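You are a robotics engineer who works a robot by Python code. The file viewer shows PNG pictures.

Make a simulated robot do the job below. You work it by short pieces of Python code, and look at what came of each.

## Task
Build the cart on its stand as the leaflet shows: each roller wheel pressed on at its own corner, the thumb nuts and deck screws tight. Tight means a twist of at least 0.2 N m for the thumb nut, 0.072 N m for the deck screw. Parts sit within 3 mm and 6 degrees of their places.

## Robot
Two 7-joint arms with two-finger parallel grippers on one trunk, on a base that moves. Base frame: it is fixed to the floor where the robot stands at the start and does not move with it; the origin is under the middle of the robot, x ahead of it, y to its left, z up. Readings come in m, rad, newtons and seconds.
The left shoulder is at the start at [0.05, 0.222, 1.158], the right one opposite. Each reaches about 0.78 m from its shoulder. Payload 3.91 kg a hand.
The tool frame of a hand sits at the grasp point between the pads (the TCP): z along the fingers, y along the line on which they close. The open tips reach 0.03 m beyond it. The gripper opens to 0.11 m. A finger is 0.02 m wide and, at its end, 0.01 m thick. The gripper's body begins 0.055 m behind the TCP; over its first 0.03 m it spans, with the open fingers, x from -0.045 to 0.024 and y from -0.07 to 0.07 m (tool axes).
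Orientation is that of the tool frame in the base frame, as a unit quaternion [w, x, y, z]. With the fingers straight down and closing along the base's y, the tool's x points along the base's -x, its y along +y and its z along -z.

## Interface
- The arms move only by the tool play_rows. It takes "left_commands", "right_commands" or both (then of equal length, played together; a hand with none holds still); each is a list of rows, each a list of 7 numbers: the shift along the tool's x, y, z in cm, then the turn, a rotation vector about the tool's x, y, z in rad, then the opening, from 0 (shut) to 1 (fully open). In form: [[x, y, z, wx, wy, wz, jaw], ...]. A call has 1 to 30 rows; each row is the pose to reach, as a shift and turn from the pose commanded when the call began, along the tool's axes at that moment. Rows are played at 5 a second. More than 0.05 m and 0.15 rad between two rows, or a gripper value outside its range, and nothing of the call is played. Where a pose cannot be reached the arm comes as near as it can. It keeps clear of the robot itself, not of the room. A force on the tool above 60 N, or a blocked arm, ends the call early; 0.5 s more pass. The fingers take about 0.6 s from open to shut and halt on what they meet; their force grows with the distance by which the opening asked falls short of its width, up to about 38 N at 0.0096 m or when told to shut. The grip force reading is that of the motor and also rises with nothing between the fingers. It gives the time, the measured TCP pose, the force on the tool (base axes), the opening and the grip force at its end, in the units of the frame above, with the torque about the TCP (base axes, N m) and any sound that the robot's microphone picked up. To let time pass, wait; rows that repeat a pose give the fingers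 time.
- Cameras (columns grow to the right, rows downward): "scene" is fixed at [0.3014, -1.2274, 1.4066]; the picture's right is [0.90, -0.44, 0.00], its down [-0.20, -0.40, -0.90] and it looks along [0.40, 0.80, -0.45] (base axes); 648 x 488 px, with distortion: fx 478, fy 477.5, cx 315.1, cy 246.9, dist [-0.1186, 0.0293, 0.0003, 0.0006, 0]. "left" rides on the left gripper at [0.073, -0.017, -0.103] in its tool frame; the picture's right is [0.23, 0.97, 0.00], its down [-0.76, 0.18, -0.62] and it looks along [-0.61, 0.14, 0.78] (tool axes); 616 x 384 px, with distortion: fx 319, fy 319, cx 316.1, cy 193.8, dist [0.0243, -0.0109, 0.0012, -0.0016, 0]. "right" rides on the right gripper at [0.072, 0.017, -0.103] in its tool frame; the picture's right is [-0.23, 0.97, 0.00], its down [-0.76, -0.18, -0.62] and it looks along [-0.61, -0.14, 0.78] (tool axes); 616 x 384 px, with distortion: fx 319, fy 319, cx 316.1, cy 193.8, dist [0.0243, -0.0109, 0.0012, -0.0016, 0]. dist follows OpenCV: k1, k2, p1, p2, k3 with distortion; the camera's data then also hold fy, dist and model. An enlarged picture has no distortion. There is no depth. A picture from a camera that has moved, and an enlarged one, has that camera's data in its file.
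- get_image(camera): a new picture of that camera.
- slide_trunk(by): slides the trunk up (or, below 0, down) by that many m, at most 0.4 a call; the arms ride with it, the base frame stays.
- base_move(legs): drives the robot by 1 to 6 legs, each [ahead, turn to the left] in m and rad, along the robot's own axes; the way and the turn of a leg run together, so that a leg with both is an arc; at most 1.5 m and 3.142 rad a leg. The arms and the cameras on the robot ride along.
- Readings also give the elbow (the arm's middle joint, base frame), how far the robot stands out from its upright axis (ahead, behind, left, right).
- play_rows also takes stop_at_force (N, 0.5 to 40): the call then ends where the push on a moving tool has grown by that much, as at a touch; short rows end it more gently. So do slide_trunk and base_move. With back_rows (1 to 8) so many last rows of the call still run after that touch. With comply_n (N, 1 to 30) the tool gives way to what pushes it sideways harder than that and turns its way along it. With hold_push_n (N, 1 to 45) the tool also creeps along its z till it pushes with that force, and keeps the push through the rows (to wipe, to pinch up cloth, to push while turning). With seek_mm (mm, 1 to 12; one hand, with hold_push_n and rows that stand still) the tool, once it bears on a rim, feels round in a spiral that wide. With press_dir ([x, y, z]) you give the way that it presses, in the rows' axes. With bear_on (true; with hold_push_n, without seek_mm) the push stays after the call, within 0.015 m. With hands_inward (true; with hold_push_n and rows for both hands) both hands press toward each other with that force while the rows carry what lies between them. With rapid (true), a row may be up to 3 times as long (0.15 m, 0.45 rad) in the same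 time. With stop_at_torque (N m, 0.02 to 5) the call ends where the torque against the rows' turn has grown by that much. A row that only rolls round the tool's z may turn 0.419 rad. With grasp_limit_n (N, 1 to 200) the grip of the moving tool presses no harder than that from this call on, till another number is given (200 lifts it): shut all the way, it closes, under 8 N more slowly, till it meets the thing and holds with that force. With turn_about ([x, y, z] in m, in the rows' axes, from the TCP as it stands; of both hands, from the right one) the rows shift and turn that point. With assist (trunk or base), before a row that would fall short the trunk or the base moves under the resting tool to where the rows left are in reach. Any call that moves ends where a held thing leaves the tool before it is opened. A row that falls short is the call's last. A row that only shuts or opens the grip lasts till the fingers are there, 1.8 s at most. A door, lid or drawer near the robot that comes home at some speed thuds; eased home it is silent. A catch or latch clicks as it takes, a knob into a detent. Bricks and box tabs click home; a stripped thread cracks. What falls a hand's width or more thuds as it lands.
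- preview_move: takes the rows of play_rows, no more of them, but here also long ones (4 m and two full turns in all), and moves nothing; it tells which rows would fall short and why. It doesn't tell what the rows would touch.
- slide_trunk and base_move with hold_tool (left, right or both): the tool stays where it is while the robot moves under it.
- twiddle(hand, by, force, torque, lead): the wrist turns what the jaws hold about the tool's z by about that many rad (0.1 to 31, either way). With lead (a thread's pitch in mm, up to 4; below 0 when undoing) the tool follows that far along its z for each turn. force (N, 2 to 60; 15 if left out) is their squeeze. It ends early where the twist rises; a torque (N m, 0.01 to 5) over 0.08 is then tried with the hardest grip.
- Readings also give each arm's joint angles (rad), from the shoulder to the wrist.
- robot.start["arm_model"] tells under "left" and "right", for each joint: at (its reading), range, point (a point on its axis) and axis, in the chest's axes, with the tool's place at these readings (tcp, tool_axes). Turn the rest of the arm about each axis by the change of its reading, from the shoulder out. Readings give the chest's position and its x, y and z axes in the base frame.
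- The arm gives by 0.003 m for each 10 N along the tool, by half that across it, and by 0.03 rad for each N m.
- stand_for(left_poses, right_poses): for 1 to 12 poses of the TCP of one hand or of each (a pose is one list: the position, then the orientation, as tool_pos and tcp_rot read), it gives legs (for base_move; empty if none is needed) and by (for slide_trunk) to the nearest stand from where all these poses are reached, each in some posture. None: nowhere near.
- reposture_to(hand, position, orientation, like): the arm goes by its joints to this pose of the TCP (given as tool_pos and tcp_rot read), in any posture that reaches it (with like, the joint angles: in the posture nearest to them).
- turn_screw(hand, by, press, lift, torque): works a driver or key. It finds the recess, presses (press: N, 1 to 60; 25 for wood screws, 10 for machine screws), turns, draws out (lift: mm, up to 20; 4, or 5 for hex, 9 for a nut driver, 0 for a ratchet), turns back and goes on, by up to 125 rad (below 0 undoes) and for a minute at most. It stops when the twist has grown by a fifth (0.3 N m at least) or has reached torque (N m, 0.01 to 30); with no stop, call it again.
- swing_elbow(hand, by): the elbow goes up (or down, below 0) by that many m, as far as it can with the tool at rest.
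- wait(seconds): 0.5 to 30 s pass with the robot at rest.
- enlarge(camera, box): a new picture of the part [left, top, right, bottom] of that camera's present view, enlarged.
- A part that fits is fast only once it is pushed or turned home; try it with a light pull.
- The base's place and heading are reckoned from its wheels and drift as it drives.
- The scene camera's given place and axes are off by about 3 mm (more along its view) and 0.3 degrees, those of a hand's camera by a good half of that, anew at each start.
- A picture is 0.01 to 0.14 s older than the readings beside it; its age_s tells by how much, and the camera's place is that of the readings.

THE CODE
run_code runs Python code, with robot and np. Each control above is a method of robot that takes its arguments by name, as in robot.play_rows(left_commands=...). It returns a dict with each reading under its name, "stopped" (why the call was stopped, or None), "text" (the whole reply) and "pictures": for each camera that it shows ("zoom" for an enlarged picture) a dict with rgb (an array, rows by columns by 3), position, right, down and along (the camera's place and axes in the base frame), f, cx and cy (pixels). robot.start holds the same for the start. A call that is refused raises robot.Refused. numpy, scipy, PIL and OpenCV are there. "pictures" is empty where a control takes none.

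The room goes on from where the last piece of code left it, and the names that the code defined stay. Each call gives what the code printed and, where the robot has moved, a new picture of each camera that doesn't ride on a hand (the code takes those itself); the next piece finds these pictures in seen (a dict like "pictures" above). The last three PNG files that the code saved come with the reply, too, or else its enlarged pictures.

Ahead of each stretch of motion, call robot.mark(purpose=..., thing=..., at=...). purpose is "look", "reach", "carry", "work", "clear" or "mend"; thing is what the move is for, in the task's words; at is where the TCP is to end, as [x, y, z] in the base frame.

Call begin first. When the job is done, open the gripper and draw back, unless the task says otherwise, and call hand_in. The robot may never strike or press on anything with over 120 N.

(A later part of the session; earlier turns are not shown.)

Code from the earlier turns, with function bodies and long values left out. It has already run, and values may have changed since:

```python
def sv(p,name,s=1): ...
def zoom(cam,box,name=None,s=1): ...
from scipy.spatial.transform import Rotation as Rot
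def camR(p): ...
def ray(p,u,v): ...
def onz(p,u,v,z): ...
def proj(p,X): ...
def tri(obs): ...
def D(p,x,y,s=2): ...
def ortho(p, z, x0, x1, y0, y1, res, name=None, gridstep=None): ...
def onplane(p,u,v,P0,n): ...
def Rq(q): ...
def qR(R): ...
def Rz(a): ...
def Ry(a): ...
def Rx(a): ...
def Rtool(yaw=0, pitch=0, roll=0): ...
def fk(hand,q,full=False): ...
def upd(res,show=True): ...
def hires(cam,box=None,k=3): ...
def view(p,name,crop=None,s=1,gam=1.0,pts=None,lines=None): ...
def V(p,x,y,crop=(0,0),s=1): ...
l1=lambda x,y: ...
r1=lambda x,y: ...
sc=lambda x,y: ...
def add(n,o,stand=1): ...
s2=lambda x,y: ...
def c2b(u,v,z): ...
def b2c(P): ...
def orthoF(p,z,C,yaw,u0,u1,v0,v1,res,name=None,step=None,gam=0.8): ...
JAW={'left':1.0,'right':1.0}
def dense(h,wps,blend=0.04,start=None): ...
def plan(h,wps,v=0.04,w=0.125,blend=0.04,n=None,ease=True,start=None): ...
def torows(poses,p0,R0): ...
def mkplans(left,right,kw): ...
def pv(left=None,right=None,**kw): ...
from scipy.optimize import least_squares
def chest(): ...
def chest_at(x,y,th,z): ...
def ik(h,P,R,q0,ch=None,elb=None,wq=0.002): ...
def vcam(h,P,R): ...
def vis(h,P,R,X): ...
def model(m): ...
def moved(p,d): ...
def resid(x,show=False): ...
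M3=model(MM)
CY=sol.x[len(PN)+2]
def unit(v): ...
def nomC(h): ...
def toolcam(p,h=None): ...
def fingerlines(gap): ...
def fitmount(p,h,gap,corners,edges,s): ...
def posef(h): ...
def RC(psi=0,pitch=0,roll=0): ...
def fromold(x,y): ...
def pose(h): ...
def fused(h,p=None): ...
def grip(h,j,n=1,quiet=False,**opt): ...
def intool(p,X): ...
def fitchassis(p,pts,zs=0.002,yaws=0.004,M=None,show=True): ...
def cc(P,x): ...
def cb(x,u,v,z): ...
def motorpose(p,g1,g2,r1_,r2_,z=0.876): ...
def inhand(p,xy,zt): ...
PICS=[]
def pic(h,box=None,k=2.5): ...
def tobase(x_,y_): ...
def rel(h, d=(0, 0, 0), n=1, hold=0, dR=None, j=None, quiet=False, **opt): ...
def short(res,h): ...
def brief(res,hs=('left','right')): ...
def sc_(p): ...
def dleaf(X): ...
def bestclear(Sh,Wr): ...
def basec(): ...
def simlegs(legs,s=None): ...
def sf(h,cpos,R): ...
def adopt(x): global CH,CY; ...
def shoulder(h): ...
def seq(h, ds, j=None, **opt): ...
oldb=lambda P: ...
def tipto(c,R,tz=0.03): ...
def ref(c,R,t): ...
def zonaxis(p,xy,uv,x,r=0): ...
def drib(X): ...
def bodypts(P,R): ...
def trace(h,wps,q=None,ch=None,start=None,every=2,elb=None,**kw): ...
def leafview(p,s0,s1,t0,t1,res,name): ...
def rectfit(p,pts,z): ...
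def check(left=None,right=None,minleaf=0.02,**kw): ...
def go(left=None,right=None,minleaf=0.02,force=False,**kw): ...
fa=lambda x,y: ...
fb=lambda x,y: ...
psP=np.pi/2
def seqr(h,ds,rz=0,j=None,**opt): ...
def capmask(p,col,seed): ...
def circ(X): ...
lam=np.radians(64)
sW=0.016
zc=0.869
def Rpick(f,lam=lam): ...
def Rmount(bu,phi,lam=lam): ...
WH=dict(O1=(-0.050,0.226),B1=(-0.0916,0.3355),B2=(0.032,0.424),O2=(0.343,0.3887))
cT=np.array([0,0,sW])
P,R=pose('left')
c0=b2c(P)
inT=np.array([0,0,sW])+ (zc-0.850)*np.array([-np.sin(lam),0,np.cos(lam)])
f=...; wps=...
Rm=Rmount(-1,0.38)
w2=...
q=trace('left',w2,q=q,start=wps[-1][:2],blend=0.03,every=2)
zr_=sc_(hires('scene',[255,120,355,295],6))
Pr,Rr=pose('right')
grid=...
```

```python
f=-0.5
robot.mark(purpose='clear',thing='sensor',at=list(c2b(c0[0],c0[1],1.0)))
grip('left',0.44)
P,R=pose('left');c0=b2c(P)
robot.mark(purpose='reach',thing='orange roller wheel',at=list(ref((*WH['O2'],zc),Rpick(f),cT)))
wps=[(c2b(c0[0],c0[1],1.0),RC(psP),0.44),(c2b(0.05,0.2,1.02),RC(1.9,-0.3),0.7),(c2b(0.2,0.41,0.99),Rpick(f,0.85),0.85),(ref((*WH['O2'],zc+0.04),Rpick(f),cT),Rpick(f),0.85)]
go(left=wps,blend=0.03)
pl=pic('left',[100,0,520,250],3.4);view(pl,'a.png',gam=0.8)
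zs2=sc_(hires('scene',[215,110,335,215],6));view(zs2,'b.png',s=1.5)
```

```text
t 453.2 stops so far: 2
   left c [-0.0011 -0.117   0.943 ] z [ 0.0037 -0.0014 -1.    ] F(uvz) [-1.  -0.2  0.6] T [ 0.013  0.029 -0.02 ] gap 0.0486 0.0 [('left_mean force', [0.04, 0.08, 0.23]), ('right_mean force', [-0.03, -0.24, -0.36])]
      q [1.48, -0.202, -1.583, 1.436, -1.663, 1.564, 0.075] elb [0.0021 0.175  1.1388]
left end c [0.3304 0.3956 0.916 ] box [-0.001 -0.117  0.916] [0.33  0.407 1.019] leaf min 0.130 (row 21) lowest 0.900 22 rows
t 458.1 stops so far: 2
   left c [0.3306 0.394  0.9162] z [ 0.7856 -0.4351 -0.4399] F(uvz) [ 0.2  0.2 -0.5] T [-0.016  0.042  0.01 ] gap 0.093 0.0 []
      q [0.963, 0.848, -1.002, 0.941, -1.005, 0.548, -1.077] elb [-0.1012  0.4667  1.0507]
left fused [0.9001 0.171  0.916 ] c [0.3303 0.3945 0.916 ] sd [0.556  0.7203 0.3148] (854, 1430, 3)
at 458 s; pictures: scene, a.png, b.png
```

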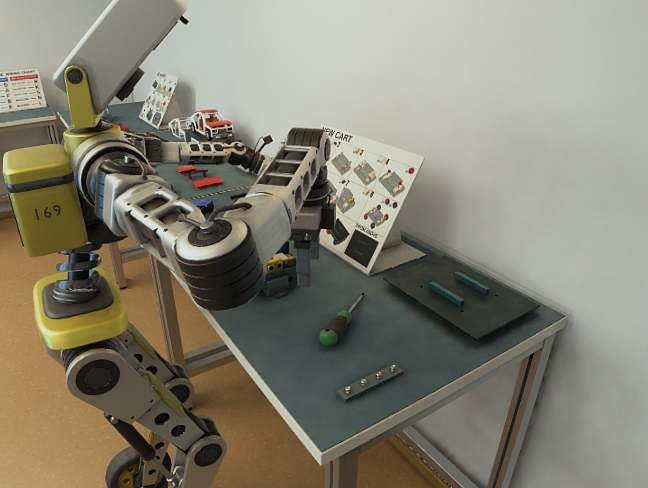

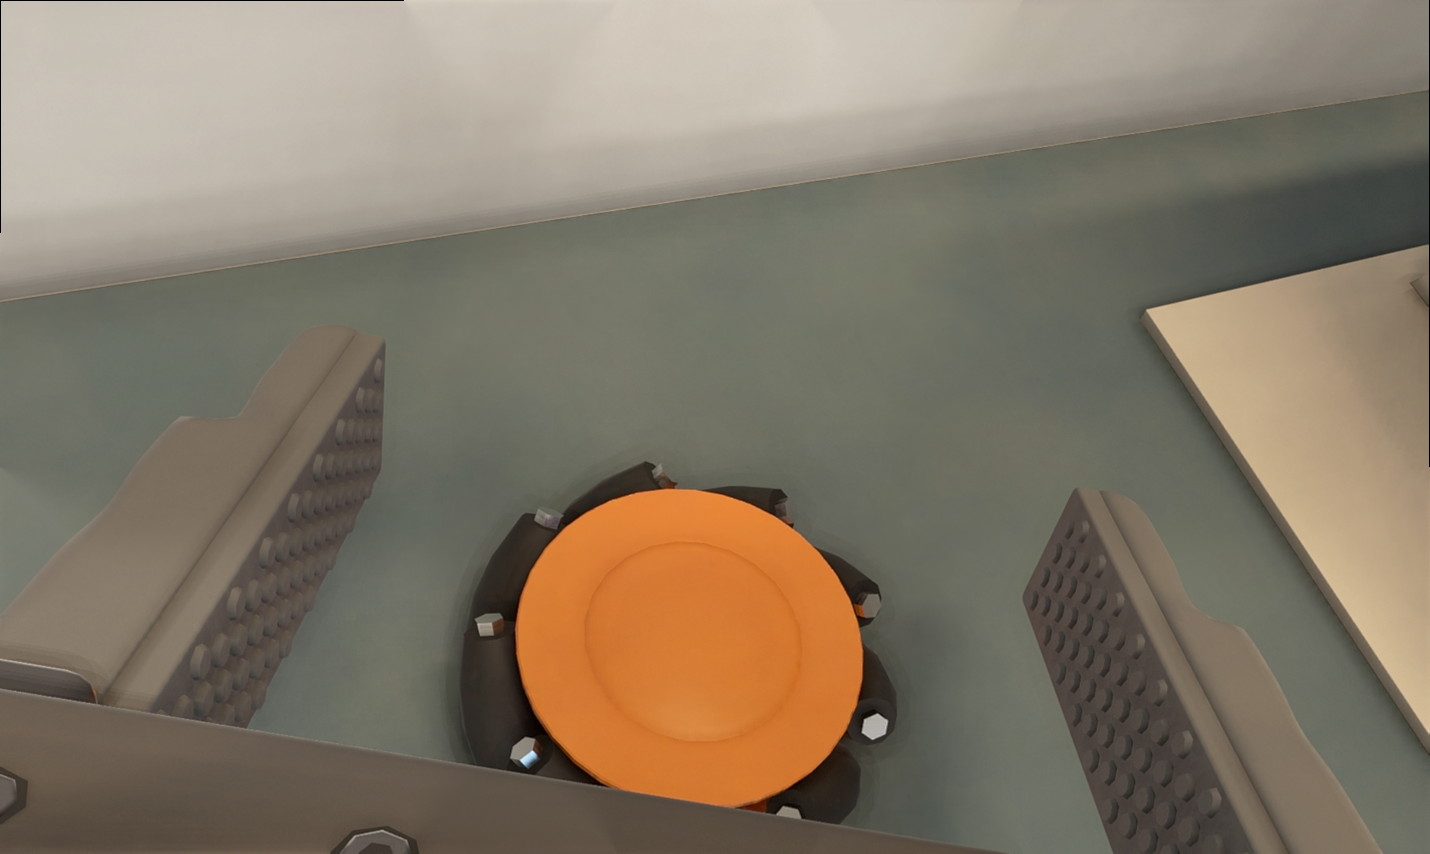

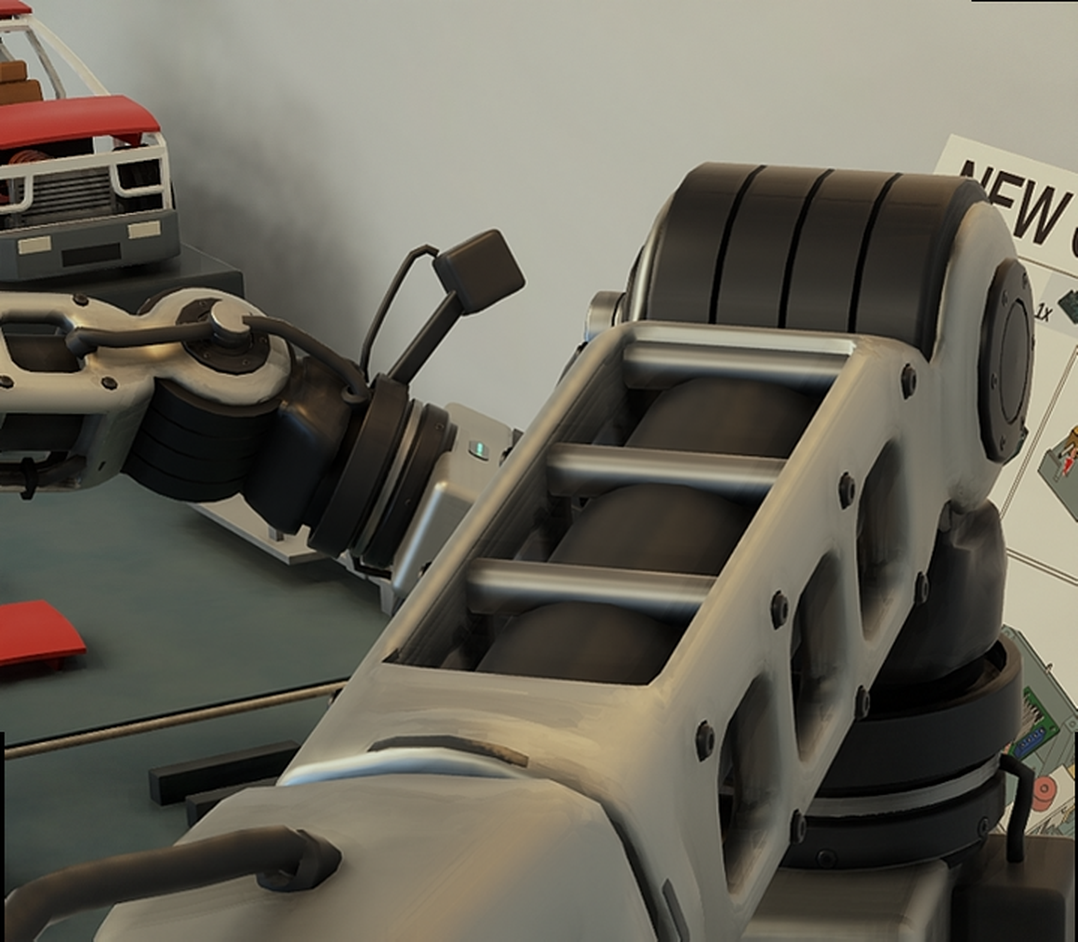

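```python
c=capmask(pl,'o',(690,640))
for z in (0.874,0.876,0.878): print(z,circ(np.array([b2c(onz(pl,*xy,z))[:2] for xy in c[::5]])))
print('leaflet base corner',b2c(onz(pl,1146,310,0.853)))
lam=np.radians(68);zc=0.871
def Rpick(f,l=None): return RC(np.pi+f,-(lam if l is None else l))
_Rm=Rmount
def Rmount(bu,phi,l=None): return _Rm(bu,phi,lam if l is None else l)
inT=np.array([0,0,sW])+(zc-0.850)*np.array([-np.sin(lam),0,np.cos(lam)])
Rm=Rmount(-1,0.38);Pm=ref((0.093,-0.088,0.8945),Rm,inT)
print(b2c(Pm),dleaf(b2c(Pm+Rm@[0.082,-0.019,-0.115])))
```

```text
0.874 (array([0.344 , 0.3858, 0.0275]), np.float64(5.3380336194640277e-05))
0.876 (array([0.3432, 0.3865, 0.0272]), np.float64(5.2375981342379224e-05))
0.878 (array([0.3425, 0.3872, 0.0268]), np.float64(5.137091317602288e-05))
leaflet base corner [0.3992 0.2436 0.853 ]
[ 0.12   -0.0825  0.9083] [0.0371]
at 458 s; pictures: none, as the robot has not moved
```

```python
WH['O2']=(0.3426,0.3872)
res=go(left=[(ref((*WH['O2'],zc+0.012),Rpick(f),cT),Rpick(f),0.82),(ref((*WH['O2'],zc+0.0005),Rpick(f),cT),Rpick(f),0.80)],v=0.012,w=0.04,blend=0.002)
pl=pic('left',[100,0,520,250],3.4);view(pl,'a.png',gam=0.8)
c=capmask(pl,'o',(760,560))
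for z in (0.876,0.878): print(z,circ(np.array([b2c(onz(pl,*xy,z))[:2] for xy in c[::5]])))
print(b2c(pl['P']+pl['R']@cT))
```

```text
left end c [0.3296 0.3943 0.8775] box [0.33  0.394 0.877] [0.33  0.394 0.91 ] leaf min 0.129 (row 0) lowest 0.856 5 rows
t 459.7 stops so far: 2
   left c [0.33   0.3939 0.8785] z [ 0.8151 -0.4435 -0.3726] F(uvz) [ 0.2 -0.9 -1.7] T [ 0.028 -0.023 -0.02 ] gap 0.0875 0.0 []
      q [0.836, 0.752, -0.829, 0.826, -0.885, 0.552, -1.356] elb [-0.1044  0.4475  1.0195]
left fused [0.8994 0.1704 0.8784] c [0.3296 0.394  0.8784] sd [0.7518 0.1248 0.7259] (854, 1430, 3)
0.876 (array([0.3438, 0.3859, 0.0274]), np.float64(3.344243407412892e-05))
0.878 (array([0.3426, 0.3869, 0.0269]), np.float64(3.282124885500143e-05))
[0.3426 0.387  0.8724]
at 460 s; pictures: scene, a.png
```

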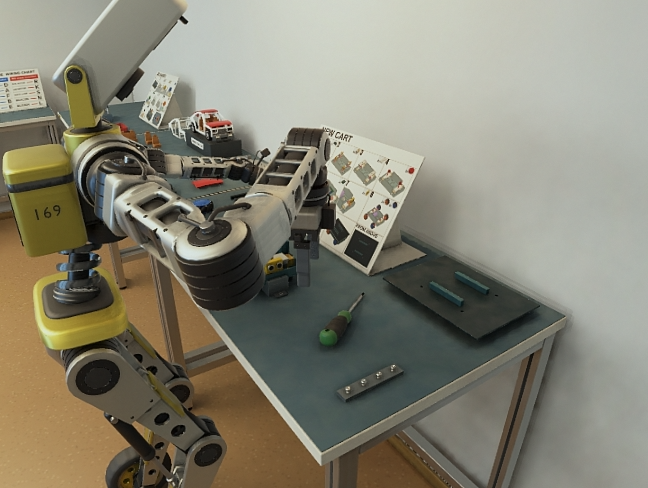

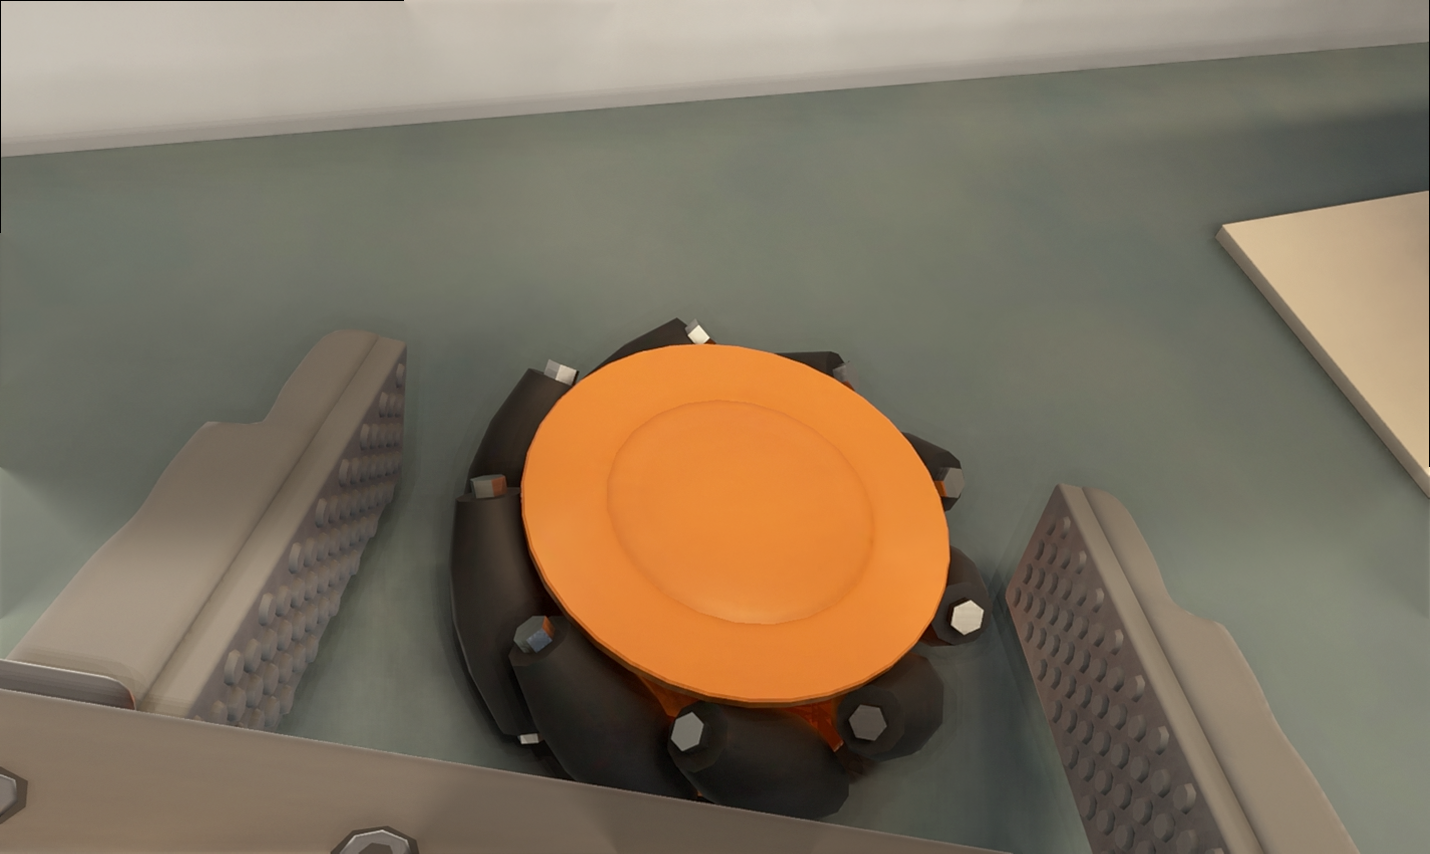

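```python
P,R=pose('left');d=[float(a) for a in R.T@np.array([0,0,-0.0018])*100]
res=robot.play_rows(left_commands=[d+[0,0,0,0.72],d+[0,0,0,0.0],d+[0,0,0,0.0],d+[0,0,0,0.0]]);upd(res,False);JAW['left']=0;short(res,'left')
def wheelfit(p,col,seed,n0=None,Rc=0.0269,show=True):
    # cap circle in the tool frame: centre and outward normal
    tc=toolcam(p);c=capmask(p,col,seed)[::4]
    n0=np.array([np.sin(lam),0,-np.cos(lam)]) if n0 is None else n0
    rays=[ray(tc,*xy) for xy in c];o=rays[0][0];Dd=np.array([r[1] for r in rays])
    e1=unit(np.cross(n0,[0,1,0]));e2=np.cross(n0,e1)
    def nrm(q): return unit(n0+q[3]*e1+q[4]*e2)
    def r(q,free):
        n=nrm(q) if free else n0;X=o+Dd*(((q[:3]-o)@n)/(Dd@n))[:,None];return np.linalg.norm(X-q[:3],axis=1)-Rc
    q0=np.array([*(np.array([0,0,sW])+0.007*n0),0,0]);out=[]
    for free in (False,True):
        so=least_squares(r,q0,args=(free,),loss='cauchy',f_scale=0.0001,x_scale=[1e-3]*3+[1e-2]*2);q0=so.x
        n=nrm(so.x) if free else n0;out.append((so.x[:3].copy(),n))
        if show: print('free' if free else 'fixed','centre',so.x[:3].round(4),'tilt',so.x[3:].round(3),'med res mm %.3f'%(np.median(abs(so.fun))*1000))
    return out
pl=pic('left',[180,50,480,250],4.5);view(pl,'a.png',gam=0.8)
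wf=wheelfit(pl,'o',(640,470))
print(b2c(pl['P']+pl['R']@wf[0][0]),Rz(-CY)@pl['R']@wf[1][1])
```

```text
t 460.8 stops so far: 2
   left c [0.3314 0.3933 0.8781] z [ 0.8172 -0.4412 -0.3708] F(uvz) [1.  0.1 1.9] T [0.045 0.045 0.04 ] gap 0.0679 38.3 [('left_mean force', [-0.32, -0.06, 2.35]), ('right_mean force', [0.29, 0.0, 0.0])]
left fused [0.9006 0.1703 0.8778] c [0.3307 0.3938 0.8778] sd [0.9775 0.6527 0.6049] (905, 1353, 3)
fixed centre [ 0.0055 -0.0003  0.014 ] tilt [0. 0.] med res mm 0.037
free centre [ 0.0056 -0.0004  0.0139] tilt [0.003 0.001] med res mm 0.033
[0.3442 0.3869 0.8777] [-0.001  -0.0002  1.    ]
at 461 s; pictures: scene, a.png
```

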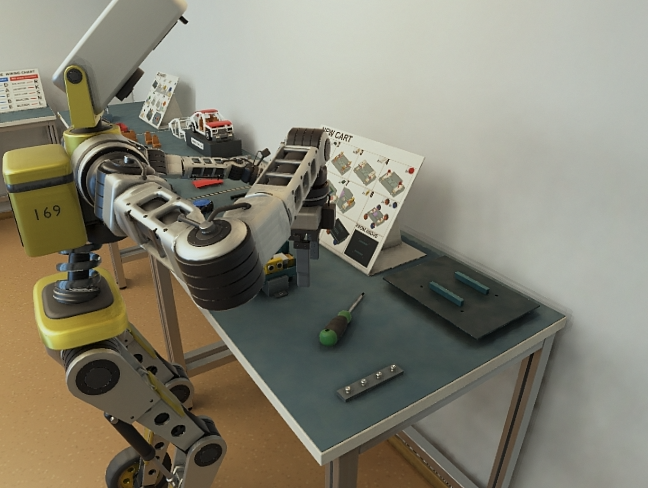

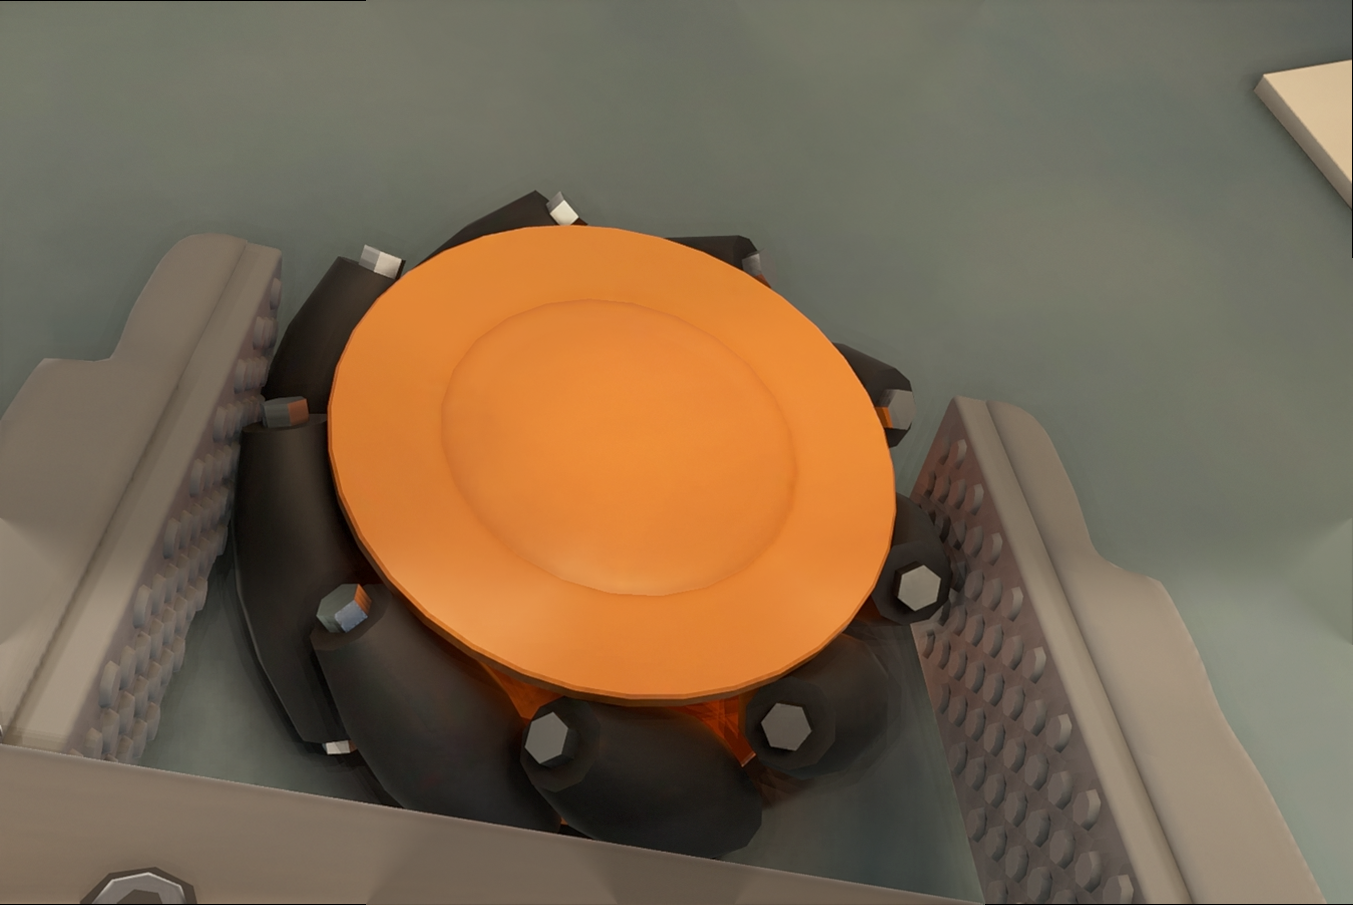

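```python
capT,nT=wf[0]
def Rwheel(bu,phi,n):
    # tool orientation that turns the wheel's outward normal n (tool frame) to -b, starting from Rmount
    R=Rmount(bu,phi);a=R@n;t=Rz(CY)@np.array([-bu,0,0.]);ax=np.cross(a,t)
    return Rot.from_rotvec(ax/max(1e-9,np.linalg.norm(ax))*np.arcsin(min(1,np.linalg.norm(ax)))).as_matrix()@R
TH=0.0277
inT=capT-TH*nT
Rm=Rwheel(-1,0.36,nT)
P,R=pose('left')
w2=[(P+[0,0,0.05],R,0),(c2b(0.17,0.38,1.0),Rpick(f,0.75),0),(c2b(0.07,0.15,1.03),RC(np.pi,0.0),0),(ref((0.090,-0.088,1.0),Rm,inT),Rm,0),(ref((0.093,-0.088,0.942),Rm,inT),Rm,0)]
q=trace('left',w2,blend=0.03,every=2)
print(check(left=w2,blend=0.03))
print(pv(left=w2+[(ref((0.093,-0.088,0.8945),Rm,inT),Rm,0)])['text'])
```

```text
0 [0.331 0.394 0.9  ] q [ 0.86  0.8  -0.87  0.9  -0.91  0.53 -1.27] err 0.000 elb [-0.11  0.45  1.03] leaf: fore 0.255 body 0.129 cam 0.208 rib 0.201 lowz 0.878 maxu 0.318
2 [0.279 0.389 0.951] q [ 1.05  1.11 -1.21  1.34 -1.19  0.45 -0.67] err 0.000 elb [-0.15  0.51  1.09] leaf: fore 0.280 body 0.137 cam 0.213 rib 0.200 lowz 0.939 maxu 0.273
4 [0.207 0.383 0.984] q [ 1.25  1.33 -1.37  1.69 -1.5   0.63 -0.21] err 0.000 elb [-0.19  0.54  1.14] leaf: fore 0.320 body 0.176 cam 0.232 rib 0.211 lowz 0.986 maxu 0.209
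6 [0.154 0.344 1.005] q [ 1.38  1.35 -1.37  1.94 -1.71  0.97  0.22] err 0.000 elb [-0.2   0.54  1.15] leaf: fore 0.327 body 0.194 cam 0.225 rib 0.197 lowz 1.021 maxu 0.164
8 [0.126 0.279 1.013] q [ 1.47  1.16 -1.37  2.03 -1.76  1.31  0.63] err 0.000 elb [-0.14  0.52  1.15] leaf: fore 0.311 body 0.188 cam 0.200 rib 0.168 lowz 1.042 maxu 0.141
10 [0.098 0.215 1.021] q [ 1.54  0.91 -1.38  2.01 -1.67  1.58  0.97] err 0.000 elb [-0.08  0.47  1.16] leaf: fore 0.308 body 0.195 cam 0.195 rib 0.164 lowz 1.064 maxu 0.118
12 [0.074 0.147 1.029] q [ 1.57  0.64 -1.39  1.89 -1.51  1.73  1.25] err 0.000 elb [-0.03  0.41  1.17] leaf: fore 0.303 body 0.212 cam 0.194 rib 0.172 lowz 1.083 maxu 0.114
14 [0.087 0.068 1.024] q [ 1.54  0.41 -1.37  1.63 -1.42  1.69  1.23] err 0.000 elb [-0.    0.35  1.16] leaf: fore 0.267 body 0.188 cam 0.162 rib 0.154 lowz 1.069 maxu 0.152
16 [ 0.103 -0.01   1.019] q [ 1.5   0.17 -1.35  1.31 -1.35  1.65  1.13] err 0.000 elb [0.01 0.28 1.15] leaf: fore 0.226 body 0.161 cam 0.127 rib 0.124 lowz 1.052 maxu 0.192
18 [ 0.118 -0.081  1.   ] q [ 1.46 -0.09 -1.33  0.89 -1.31  1.62  0.94] err 0.000 elb [0.01 0.2  1.13] leaf: fore 0.178 body 0.129 cam 0.088 rib 0.088 lowz 1.021 maxu 0.229
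20 [ 0.121 -0.083  0.956] q [ 1.39 -0.11 -1.36  0.84 -1.34  1.57  0.88] err 0.000 elb [0.01 0.2  1.11] leaf: fore 0.153 body 0.105 cam 0.063 rib 0.074 lowz 0.977 maxu 0.232
left end c [ 0.1209 -0.083   0.9562] box [ 0.074 -0.083  0.9  ] [0.331 0.394 1.029] leaf min 0.063 (row 20) lowest 0.878 21 rows
True
23 rows: every row is in reach
every row is in reach
at 461 s; pictures: scene
```

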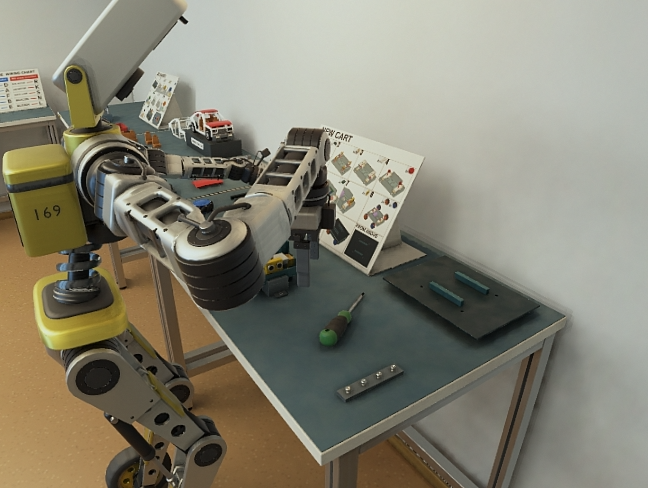

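```python
robot.mark(purpose='carry',thing='orange roller wheel',at=list(ref((0.093,-0.088,0.8945),Rm,inT)))
go(left=w2,blend=0.03,v=0.037)
pl=pic('left',[0,0,616,270],2.5);view(pl,'a.png',gam=0.7)
```

```text
left end c [ 0.1209 -0.083   0.9562] box [ 0.074 -0.083  0.897] [0.331 0.394 1.029] leaf min 0.063 (row 22) lowest 0.876 23 rows
t 465.8 stops so far: 2
   left c [ 0.1194 -0.0836  0.9522] z [-0.3758 -0.3246 -0.868 ] F(uvz) [ 0.1  0.2 -0.3] T [-0.023 -0.028  0.01 ] gap 0.0679 37.9 []
      q [1.368, -0.112, -1.333, 0.843, -1.375, 1.581, 0.88] elb [0.008  0.1972 1.1083]
left fused [ 0.7407 -0.3269  0.9525] c [ 0.119  -0.0836  0.9525] sd [0.6099 0.193  0.4716] (680, 1539, 3)
at 466 s; pictures: scene, a.png
```

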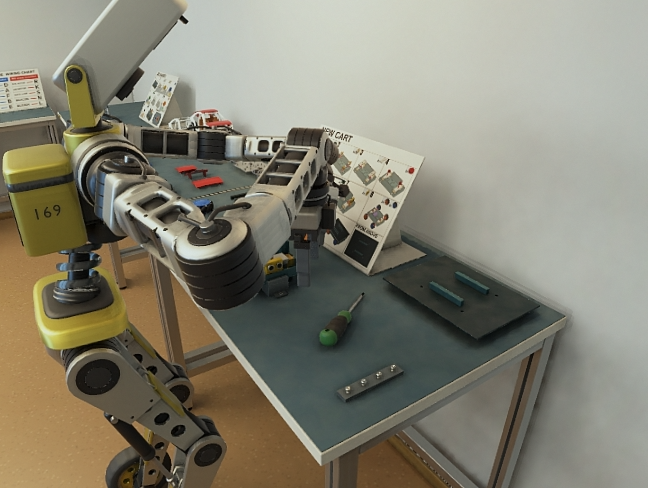

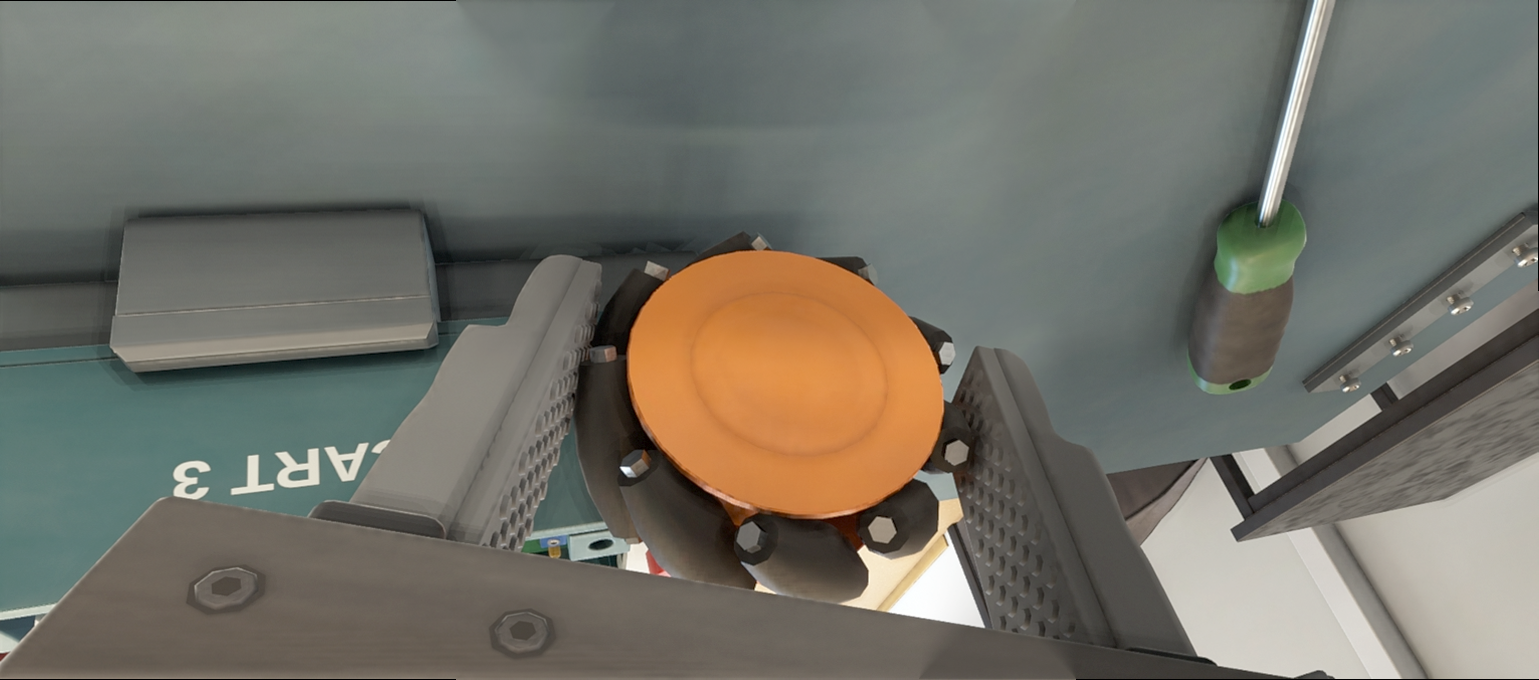

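```python
wf2=wheelfit(pl,'o',(790,380))
print('lug foot',[b2c(onz(pl,*xy,0.850)).round(4) for xy in [(126,218),(424,209)]])
zb=pic('left',[190,180,290,242],6);view(zb,'a.png',gam=1.0,s=1.5,pts=[c2b(*M3['postFR'])])
pr=pic('right',[0,0,616,260],2.5);view(pr,'b.png',pts=[c2b(0.0888,-0.088,0.8945)])
zs2=sc_(hires('scene',[270,205,378,287],6));view(zs2,'c.png',s=1.5,pts=[c2b(0.0888,-0.088,0.8945)],gam=0.7)
```

```text
fixed centre [ 0.0053 -0.0003  0.0144] tilt [0. 0.] med res mm 0.077
free centre [ 0.0053 -0.0003  0.0144] tilt [-0.     0.001] med res mm 0.076
lug foot [array([0.0729, 0.0299, 0.85  ]), array([ 0.073 , -0.0301,  0.85  ])]
left fused [ 0.7407 -0.3269  0.9525] c [ 0.119  -0.0836  0.9525] sd [0.6099 0.193  0.4716] (385, 616, 3)
right fused [ 0.6167 -0.5674  1.0295] c [-0.0298 -0.3096  1.0295] sd [0.1754 0.4825 0.3795] (655, 1539, 3)
at 466 s; pictures: a.png, b.png, c.png
```

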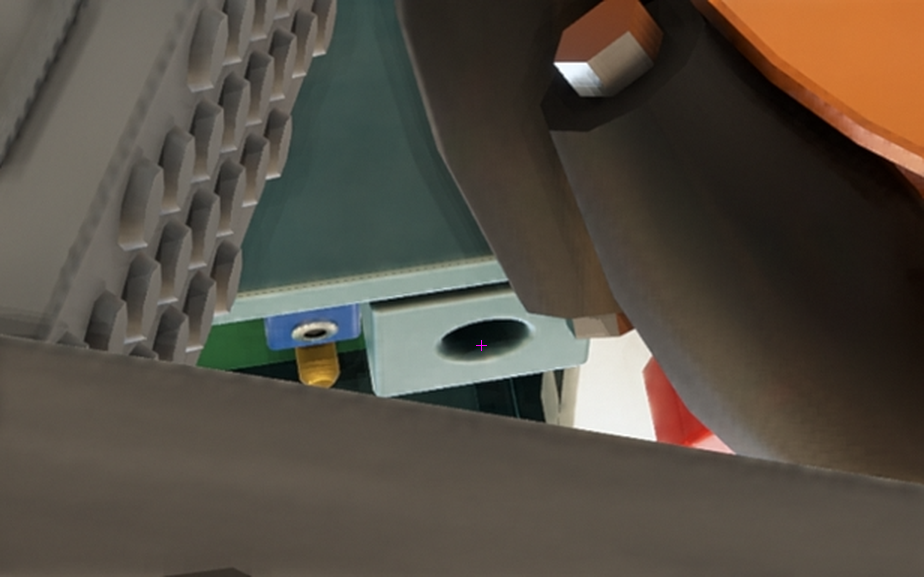

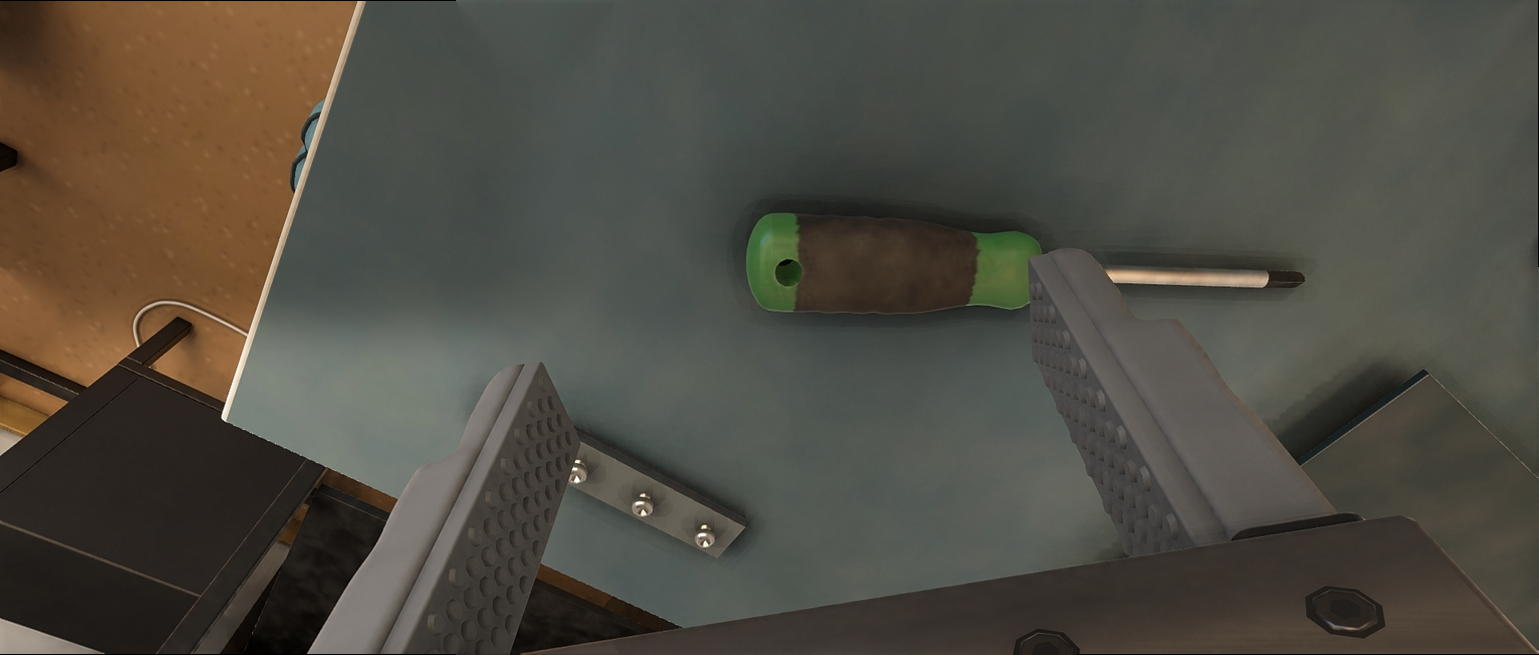

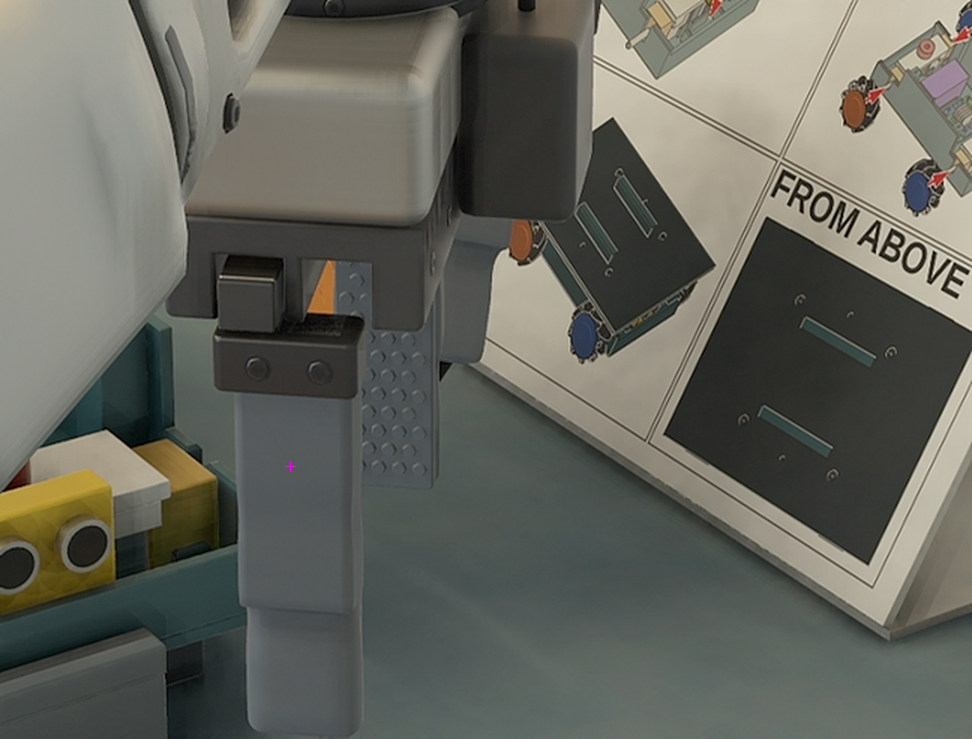

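```python
capT=np.array([0.0054,-0.0003,0.0142]);inT=capT-TH*nT
go(left=[(ref((0.093,-0.088,0.8945),Rm,inT),Rm,0)],v=0.012)
pl=pic('left',[0,0,616,270],2.5);view(pl,'a.png',gam=0.7)
print('inner face',b2c(pl['P']+pl['R']@inT),'normal',Rz(-CY)@pl['R']@nT)
```

```text
left end c [ 0.121  -0.0829  0.9088] box [ 0.119 -0.083  0.909] [ 0.121 -0.083  0.946] leaf min 0.039 (row 4) lowest 0.883 5 rows
t 467.2 stops so far: 2
   left c [ 0.1216 -0.0807  0.9084] z [-0.3754 -0.3244 -0.8682] F(uvz) [-0.2 -0.7 -1.7] T [ 0.03  -0.003  0.   ] gap 0.0679 38.0 []
      q [1.302, -0.129, -1.368, 0.777, -1.405, 1.527, 0.806] elb [-0.0004  0.1919  1.0914]
left fused [ 0.7424 -0.3235  0.9089] c [ 0.1211 -0.0804  0.9089] sd [0.8537 0.4505 0.8202] (680, 1539, 3)
inner face [ 0.093  -0.0854  0.8946] normal [ 1.    -0.001 -0.001]
at 467 s; pictures: scene, a.png
```

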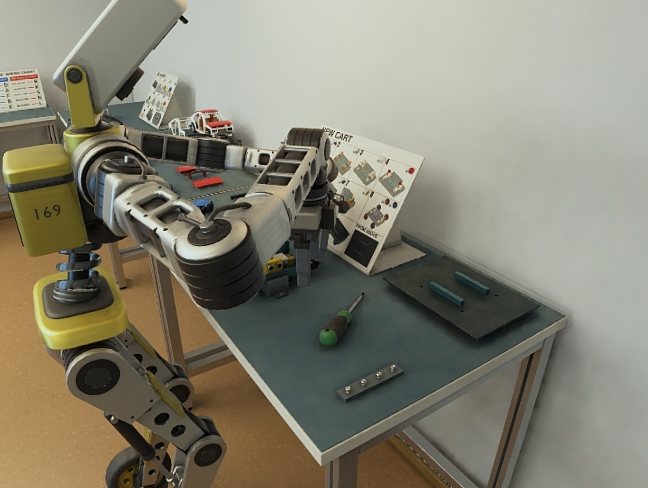

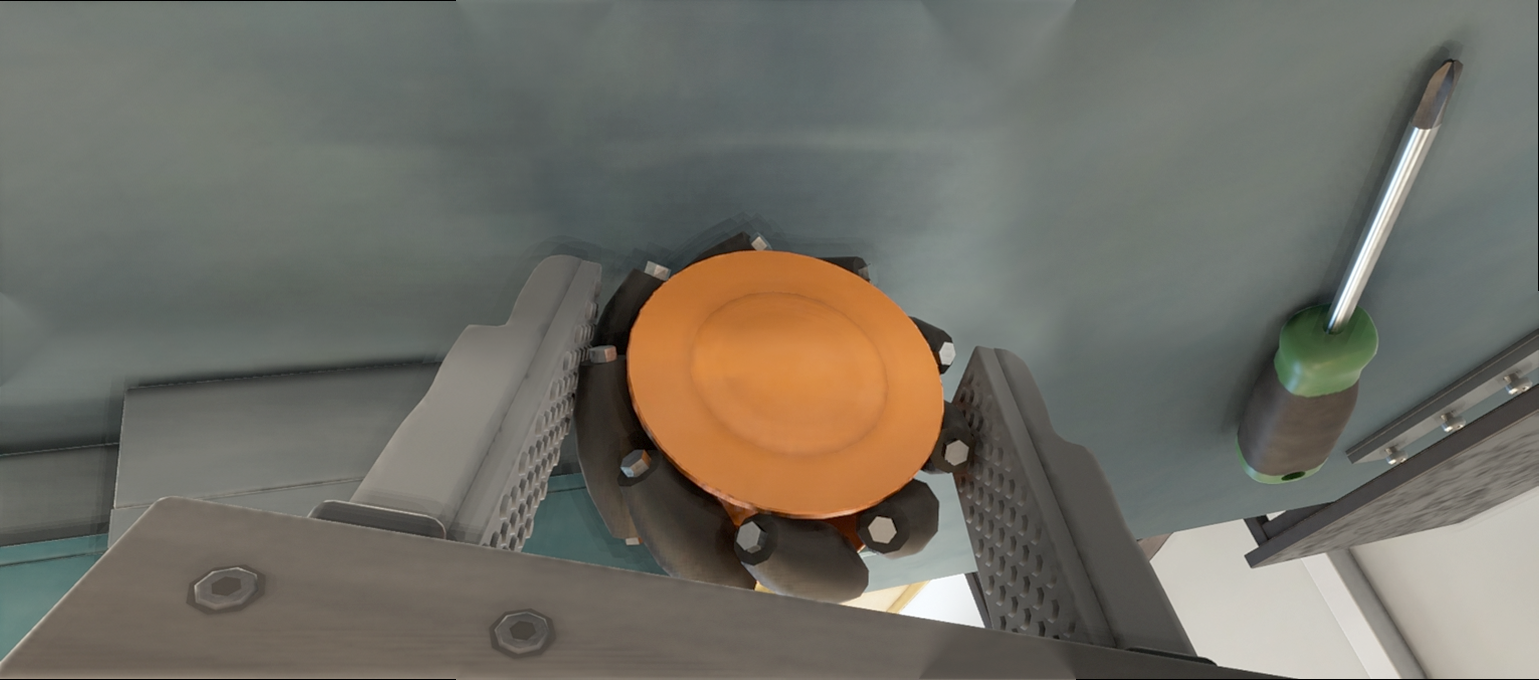

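```python
print(b2c(onz(pl,126,388,0.850)),b2c(onplane(pl,126,388,c2b(0.0729,0,0),Rz(CY)@np.array([1,0,0.]))))
```

```text
[0.0725 0.0312 0.85  ] [0.0729 0.0309 0.8503]
at 467 s; pictures: none, as the robot has not moved
```

```python
robot.mark(purpose='work',thing='orange roller wheel',at=list(ref((0.069,-0.088,0.894),Rm,inT)))
ds=[(-0.001,-0.0013,-0.0002)]+[(-0.001-0.002*i,-0.0013,-0.0002) for i in range(1,14)]
res=seq('left',ds,stop_at_force=10)
P,R=pose('left');print('inner face',b2c(P+R@inT))
```

```text
t 469.4 stops so far: 2 | stopped in row 8 (left hand): the force on the tool changed by as much as was asked; the commanded pose now lies on the row's line, as far along as the tool got
   left c [ 0.1125 -0.0818  0.9083] z [-0.3706 -0.3236 -0.8706] F(uvz) [-0.3 -0.2 -3. ] T [ 0.053 -0.066  0.   ] gap 0.0679 38.2 []
inner face [ 0.0846 -0.0868  0.8939]
at 469 s; pictures: scene
```

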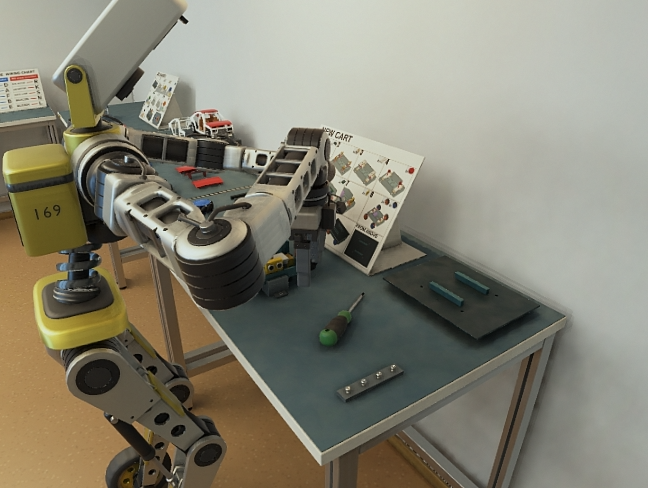

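```python
p0=PICS[-4] if False else None
hov=[p for p in PICS if abs(b2c(p['P'])[2]-0.9525)<0.001 and p['rgb'].shape[1]>1500][-1]
for xy in [(111,345),(436,321),(131,372),(431,348)]: print([b2c(onplane(hov,*xy,c2b(u,0,0),Rz(CY)@np.array([1,0,0.]))).round(4) for u in (0.0729,0.066)])
pl=pic('left',[0,0,616,270],2.5);wf2=wheelfit(pl,'o',(790,380));view(pl,'a.png',gam=0.7)
```

```text
[array([0.0729, 0.0301, 0.8846]), array([0.066 , 0.0335, 0.8788])]
[array([ 0.0729, -0.0302,  0.8842]), array([ 0.066 , -0.0296,  0.8784])]
[array([0.0729, 0.0263, 0.8916]), array([0.066 , 0.0295, 0.8862])]
[array([ 0.0729, -0.0287,  0.8915]), array([ 0.066 , -0.028 ,  0.8861])]
left fused [ 0.7338 -0.3258  0.9083] c [ 0.1123 -0.0818  0.9083] sd [0.4701 0.1516 0.7865] (680, 1539, 3)
fixed centre [ 0.0052 -0.0003  0.0144] tilt [0. 0.] med res mm 0.087
free centre [ 0.0053 -0.0003  0.0143] tilt [0.004 0.001] med res mm 0.083
at 469 s; pictures: a.png
```

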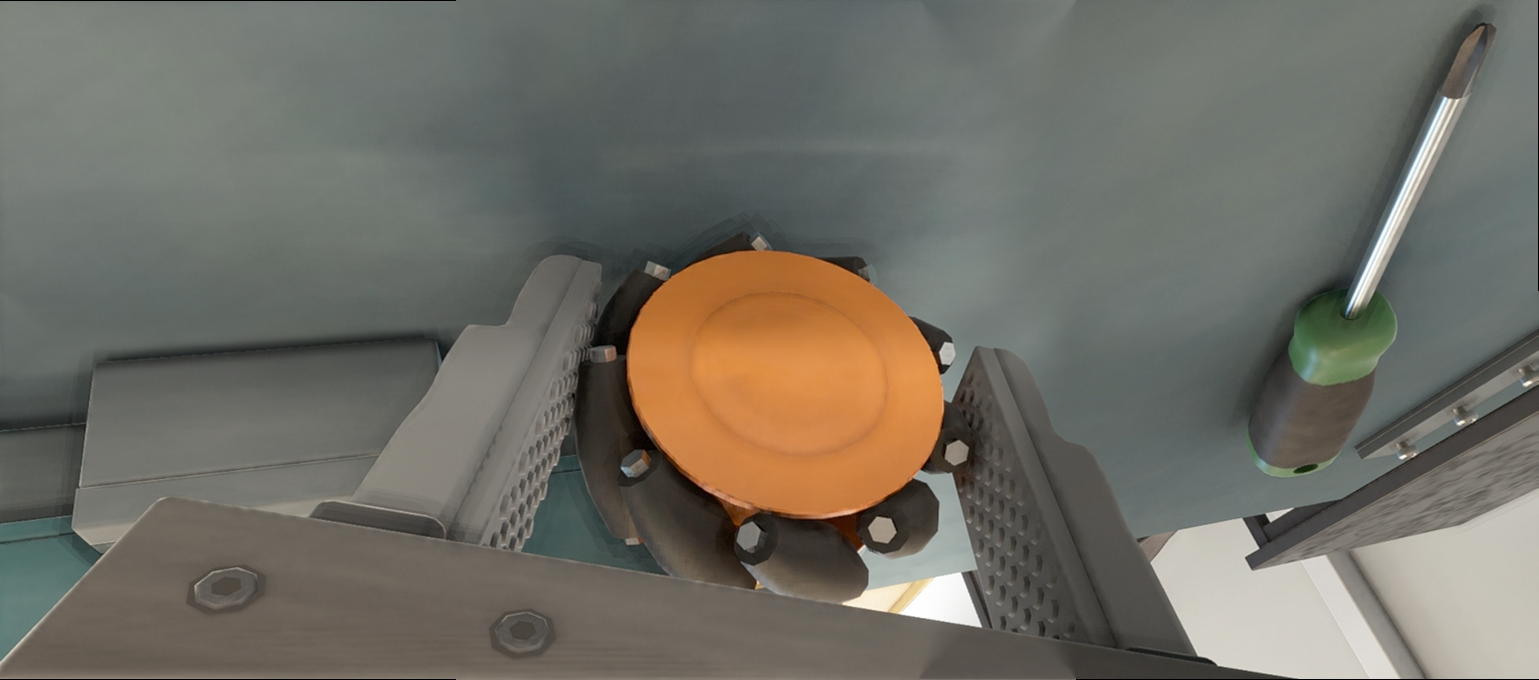

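```python
res=robot.play_rows(left_commands=[[0,0,0,0,0,0,0]]*6,hold_push_n=25,seek_mm=2,press_dir=[float(a) for a in -nT]);upd(res,False);short(res,'left')
P,R=pose('left');print('inner face',b2c(P+R@inT))
pl=pic('left',[0,0,616,270],2.5);wf2=wheelfit(pl,'o',(790,380));view(pl,'a.png',gam=0.7)
```

```text
t 472.6 the left tool went since the first touch: [-0.0011, -0.0003, -0.0003] | heard: snap | stops so far: 2 | stopped in row 6 (left hand): it sank and bears again, or is held from two sides; the commanded pose is now the measured one
   left c [ 0.098  -0.0819  0.9079] z [-0.367  -0.3283 -0.8704] F(uvz) [ 2.7 -0.4 -3. ] T [ 0.006 -0.041  0.09 ] gap 0.0679 37.9 [('left_mean force', [5.68, -0.33, -3.18]), ('right_mean force', [0.03, 0.15, 0.2])]
inner face [ 0.0701 -0.087   0.8933]
left fused [ 0.7192 -0.3274  0.9083] c [ 0.0975 -0.0819  0.9083] sd [0.6995 0.0522 0.6876] (680, 1539, 3)
fixed centre [ 0.0052 -0.0003  0.0146] tilt [0. 0.] med res mm 0.079
free centre [ 0.0053 -0.0003  0.0145] tilt [ 0.002 -0.   ] med res mm 0.079
at 473 s; pictures: scene, a.png
```

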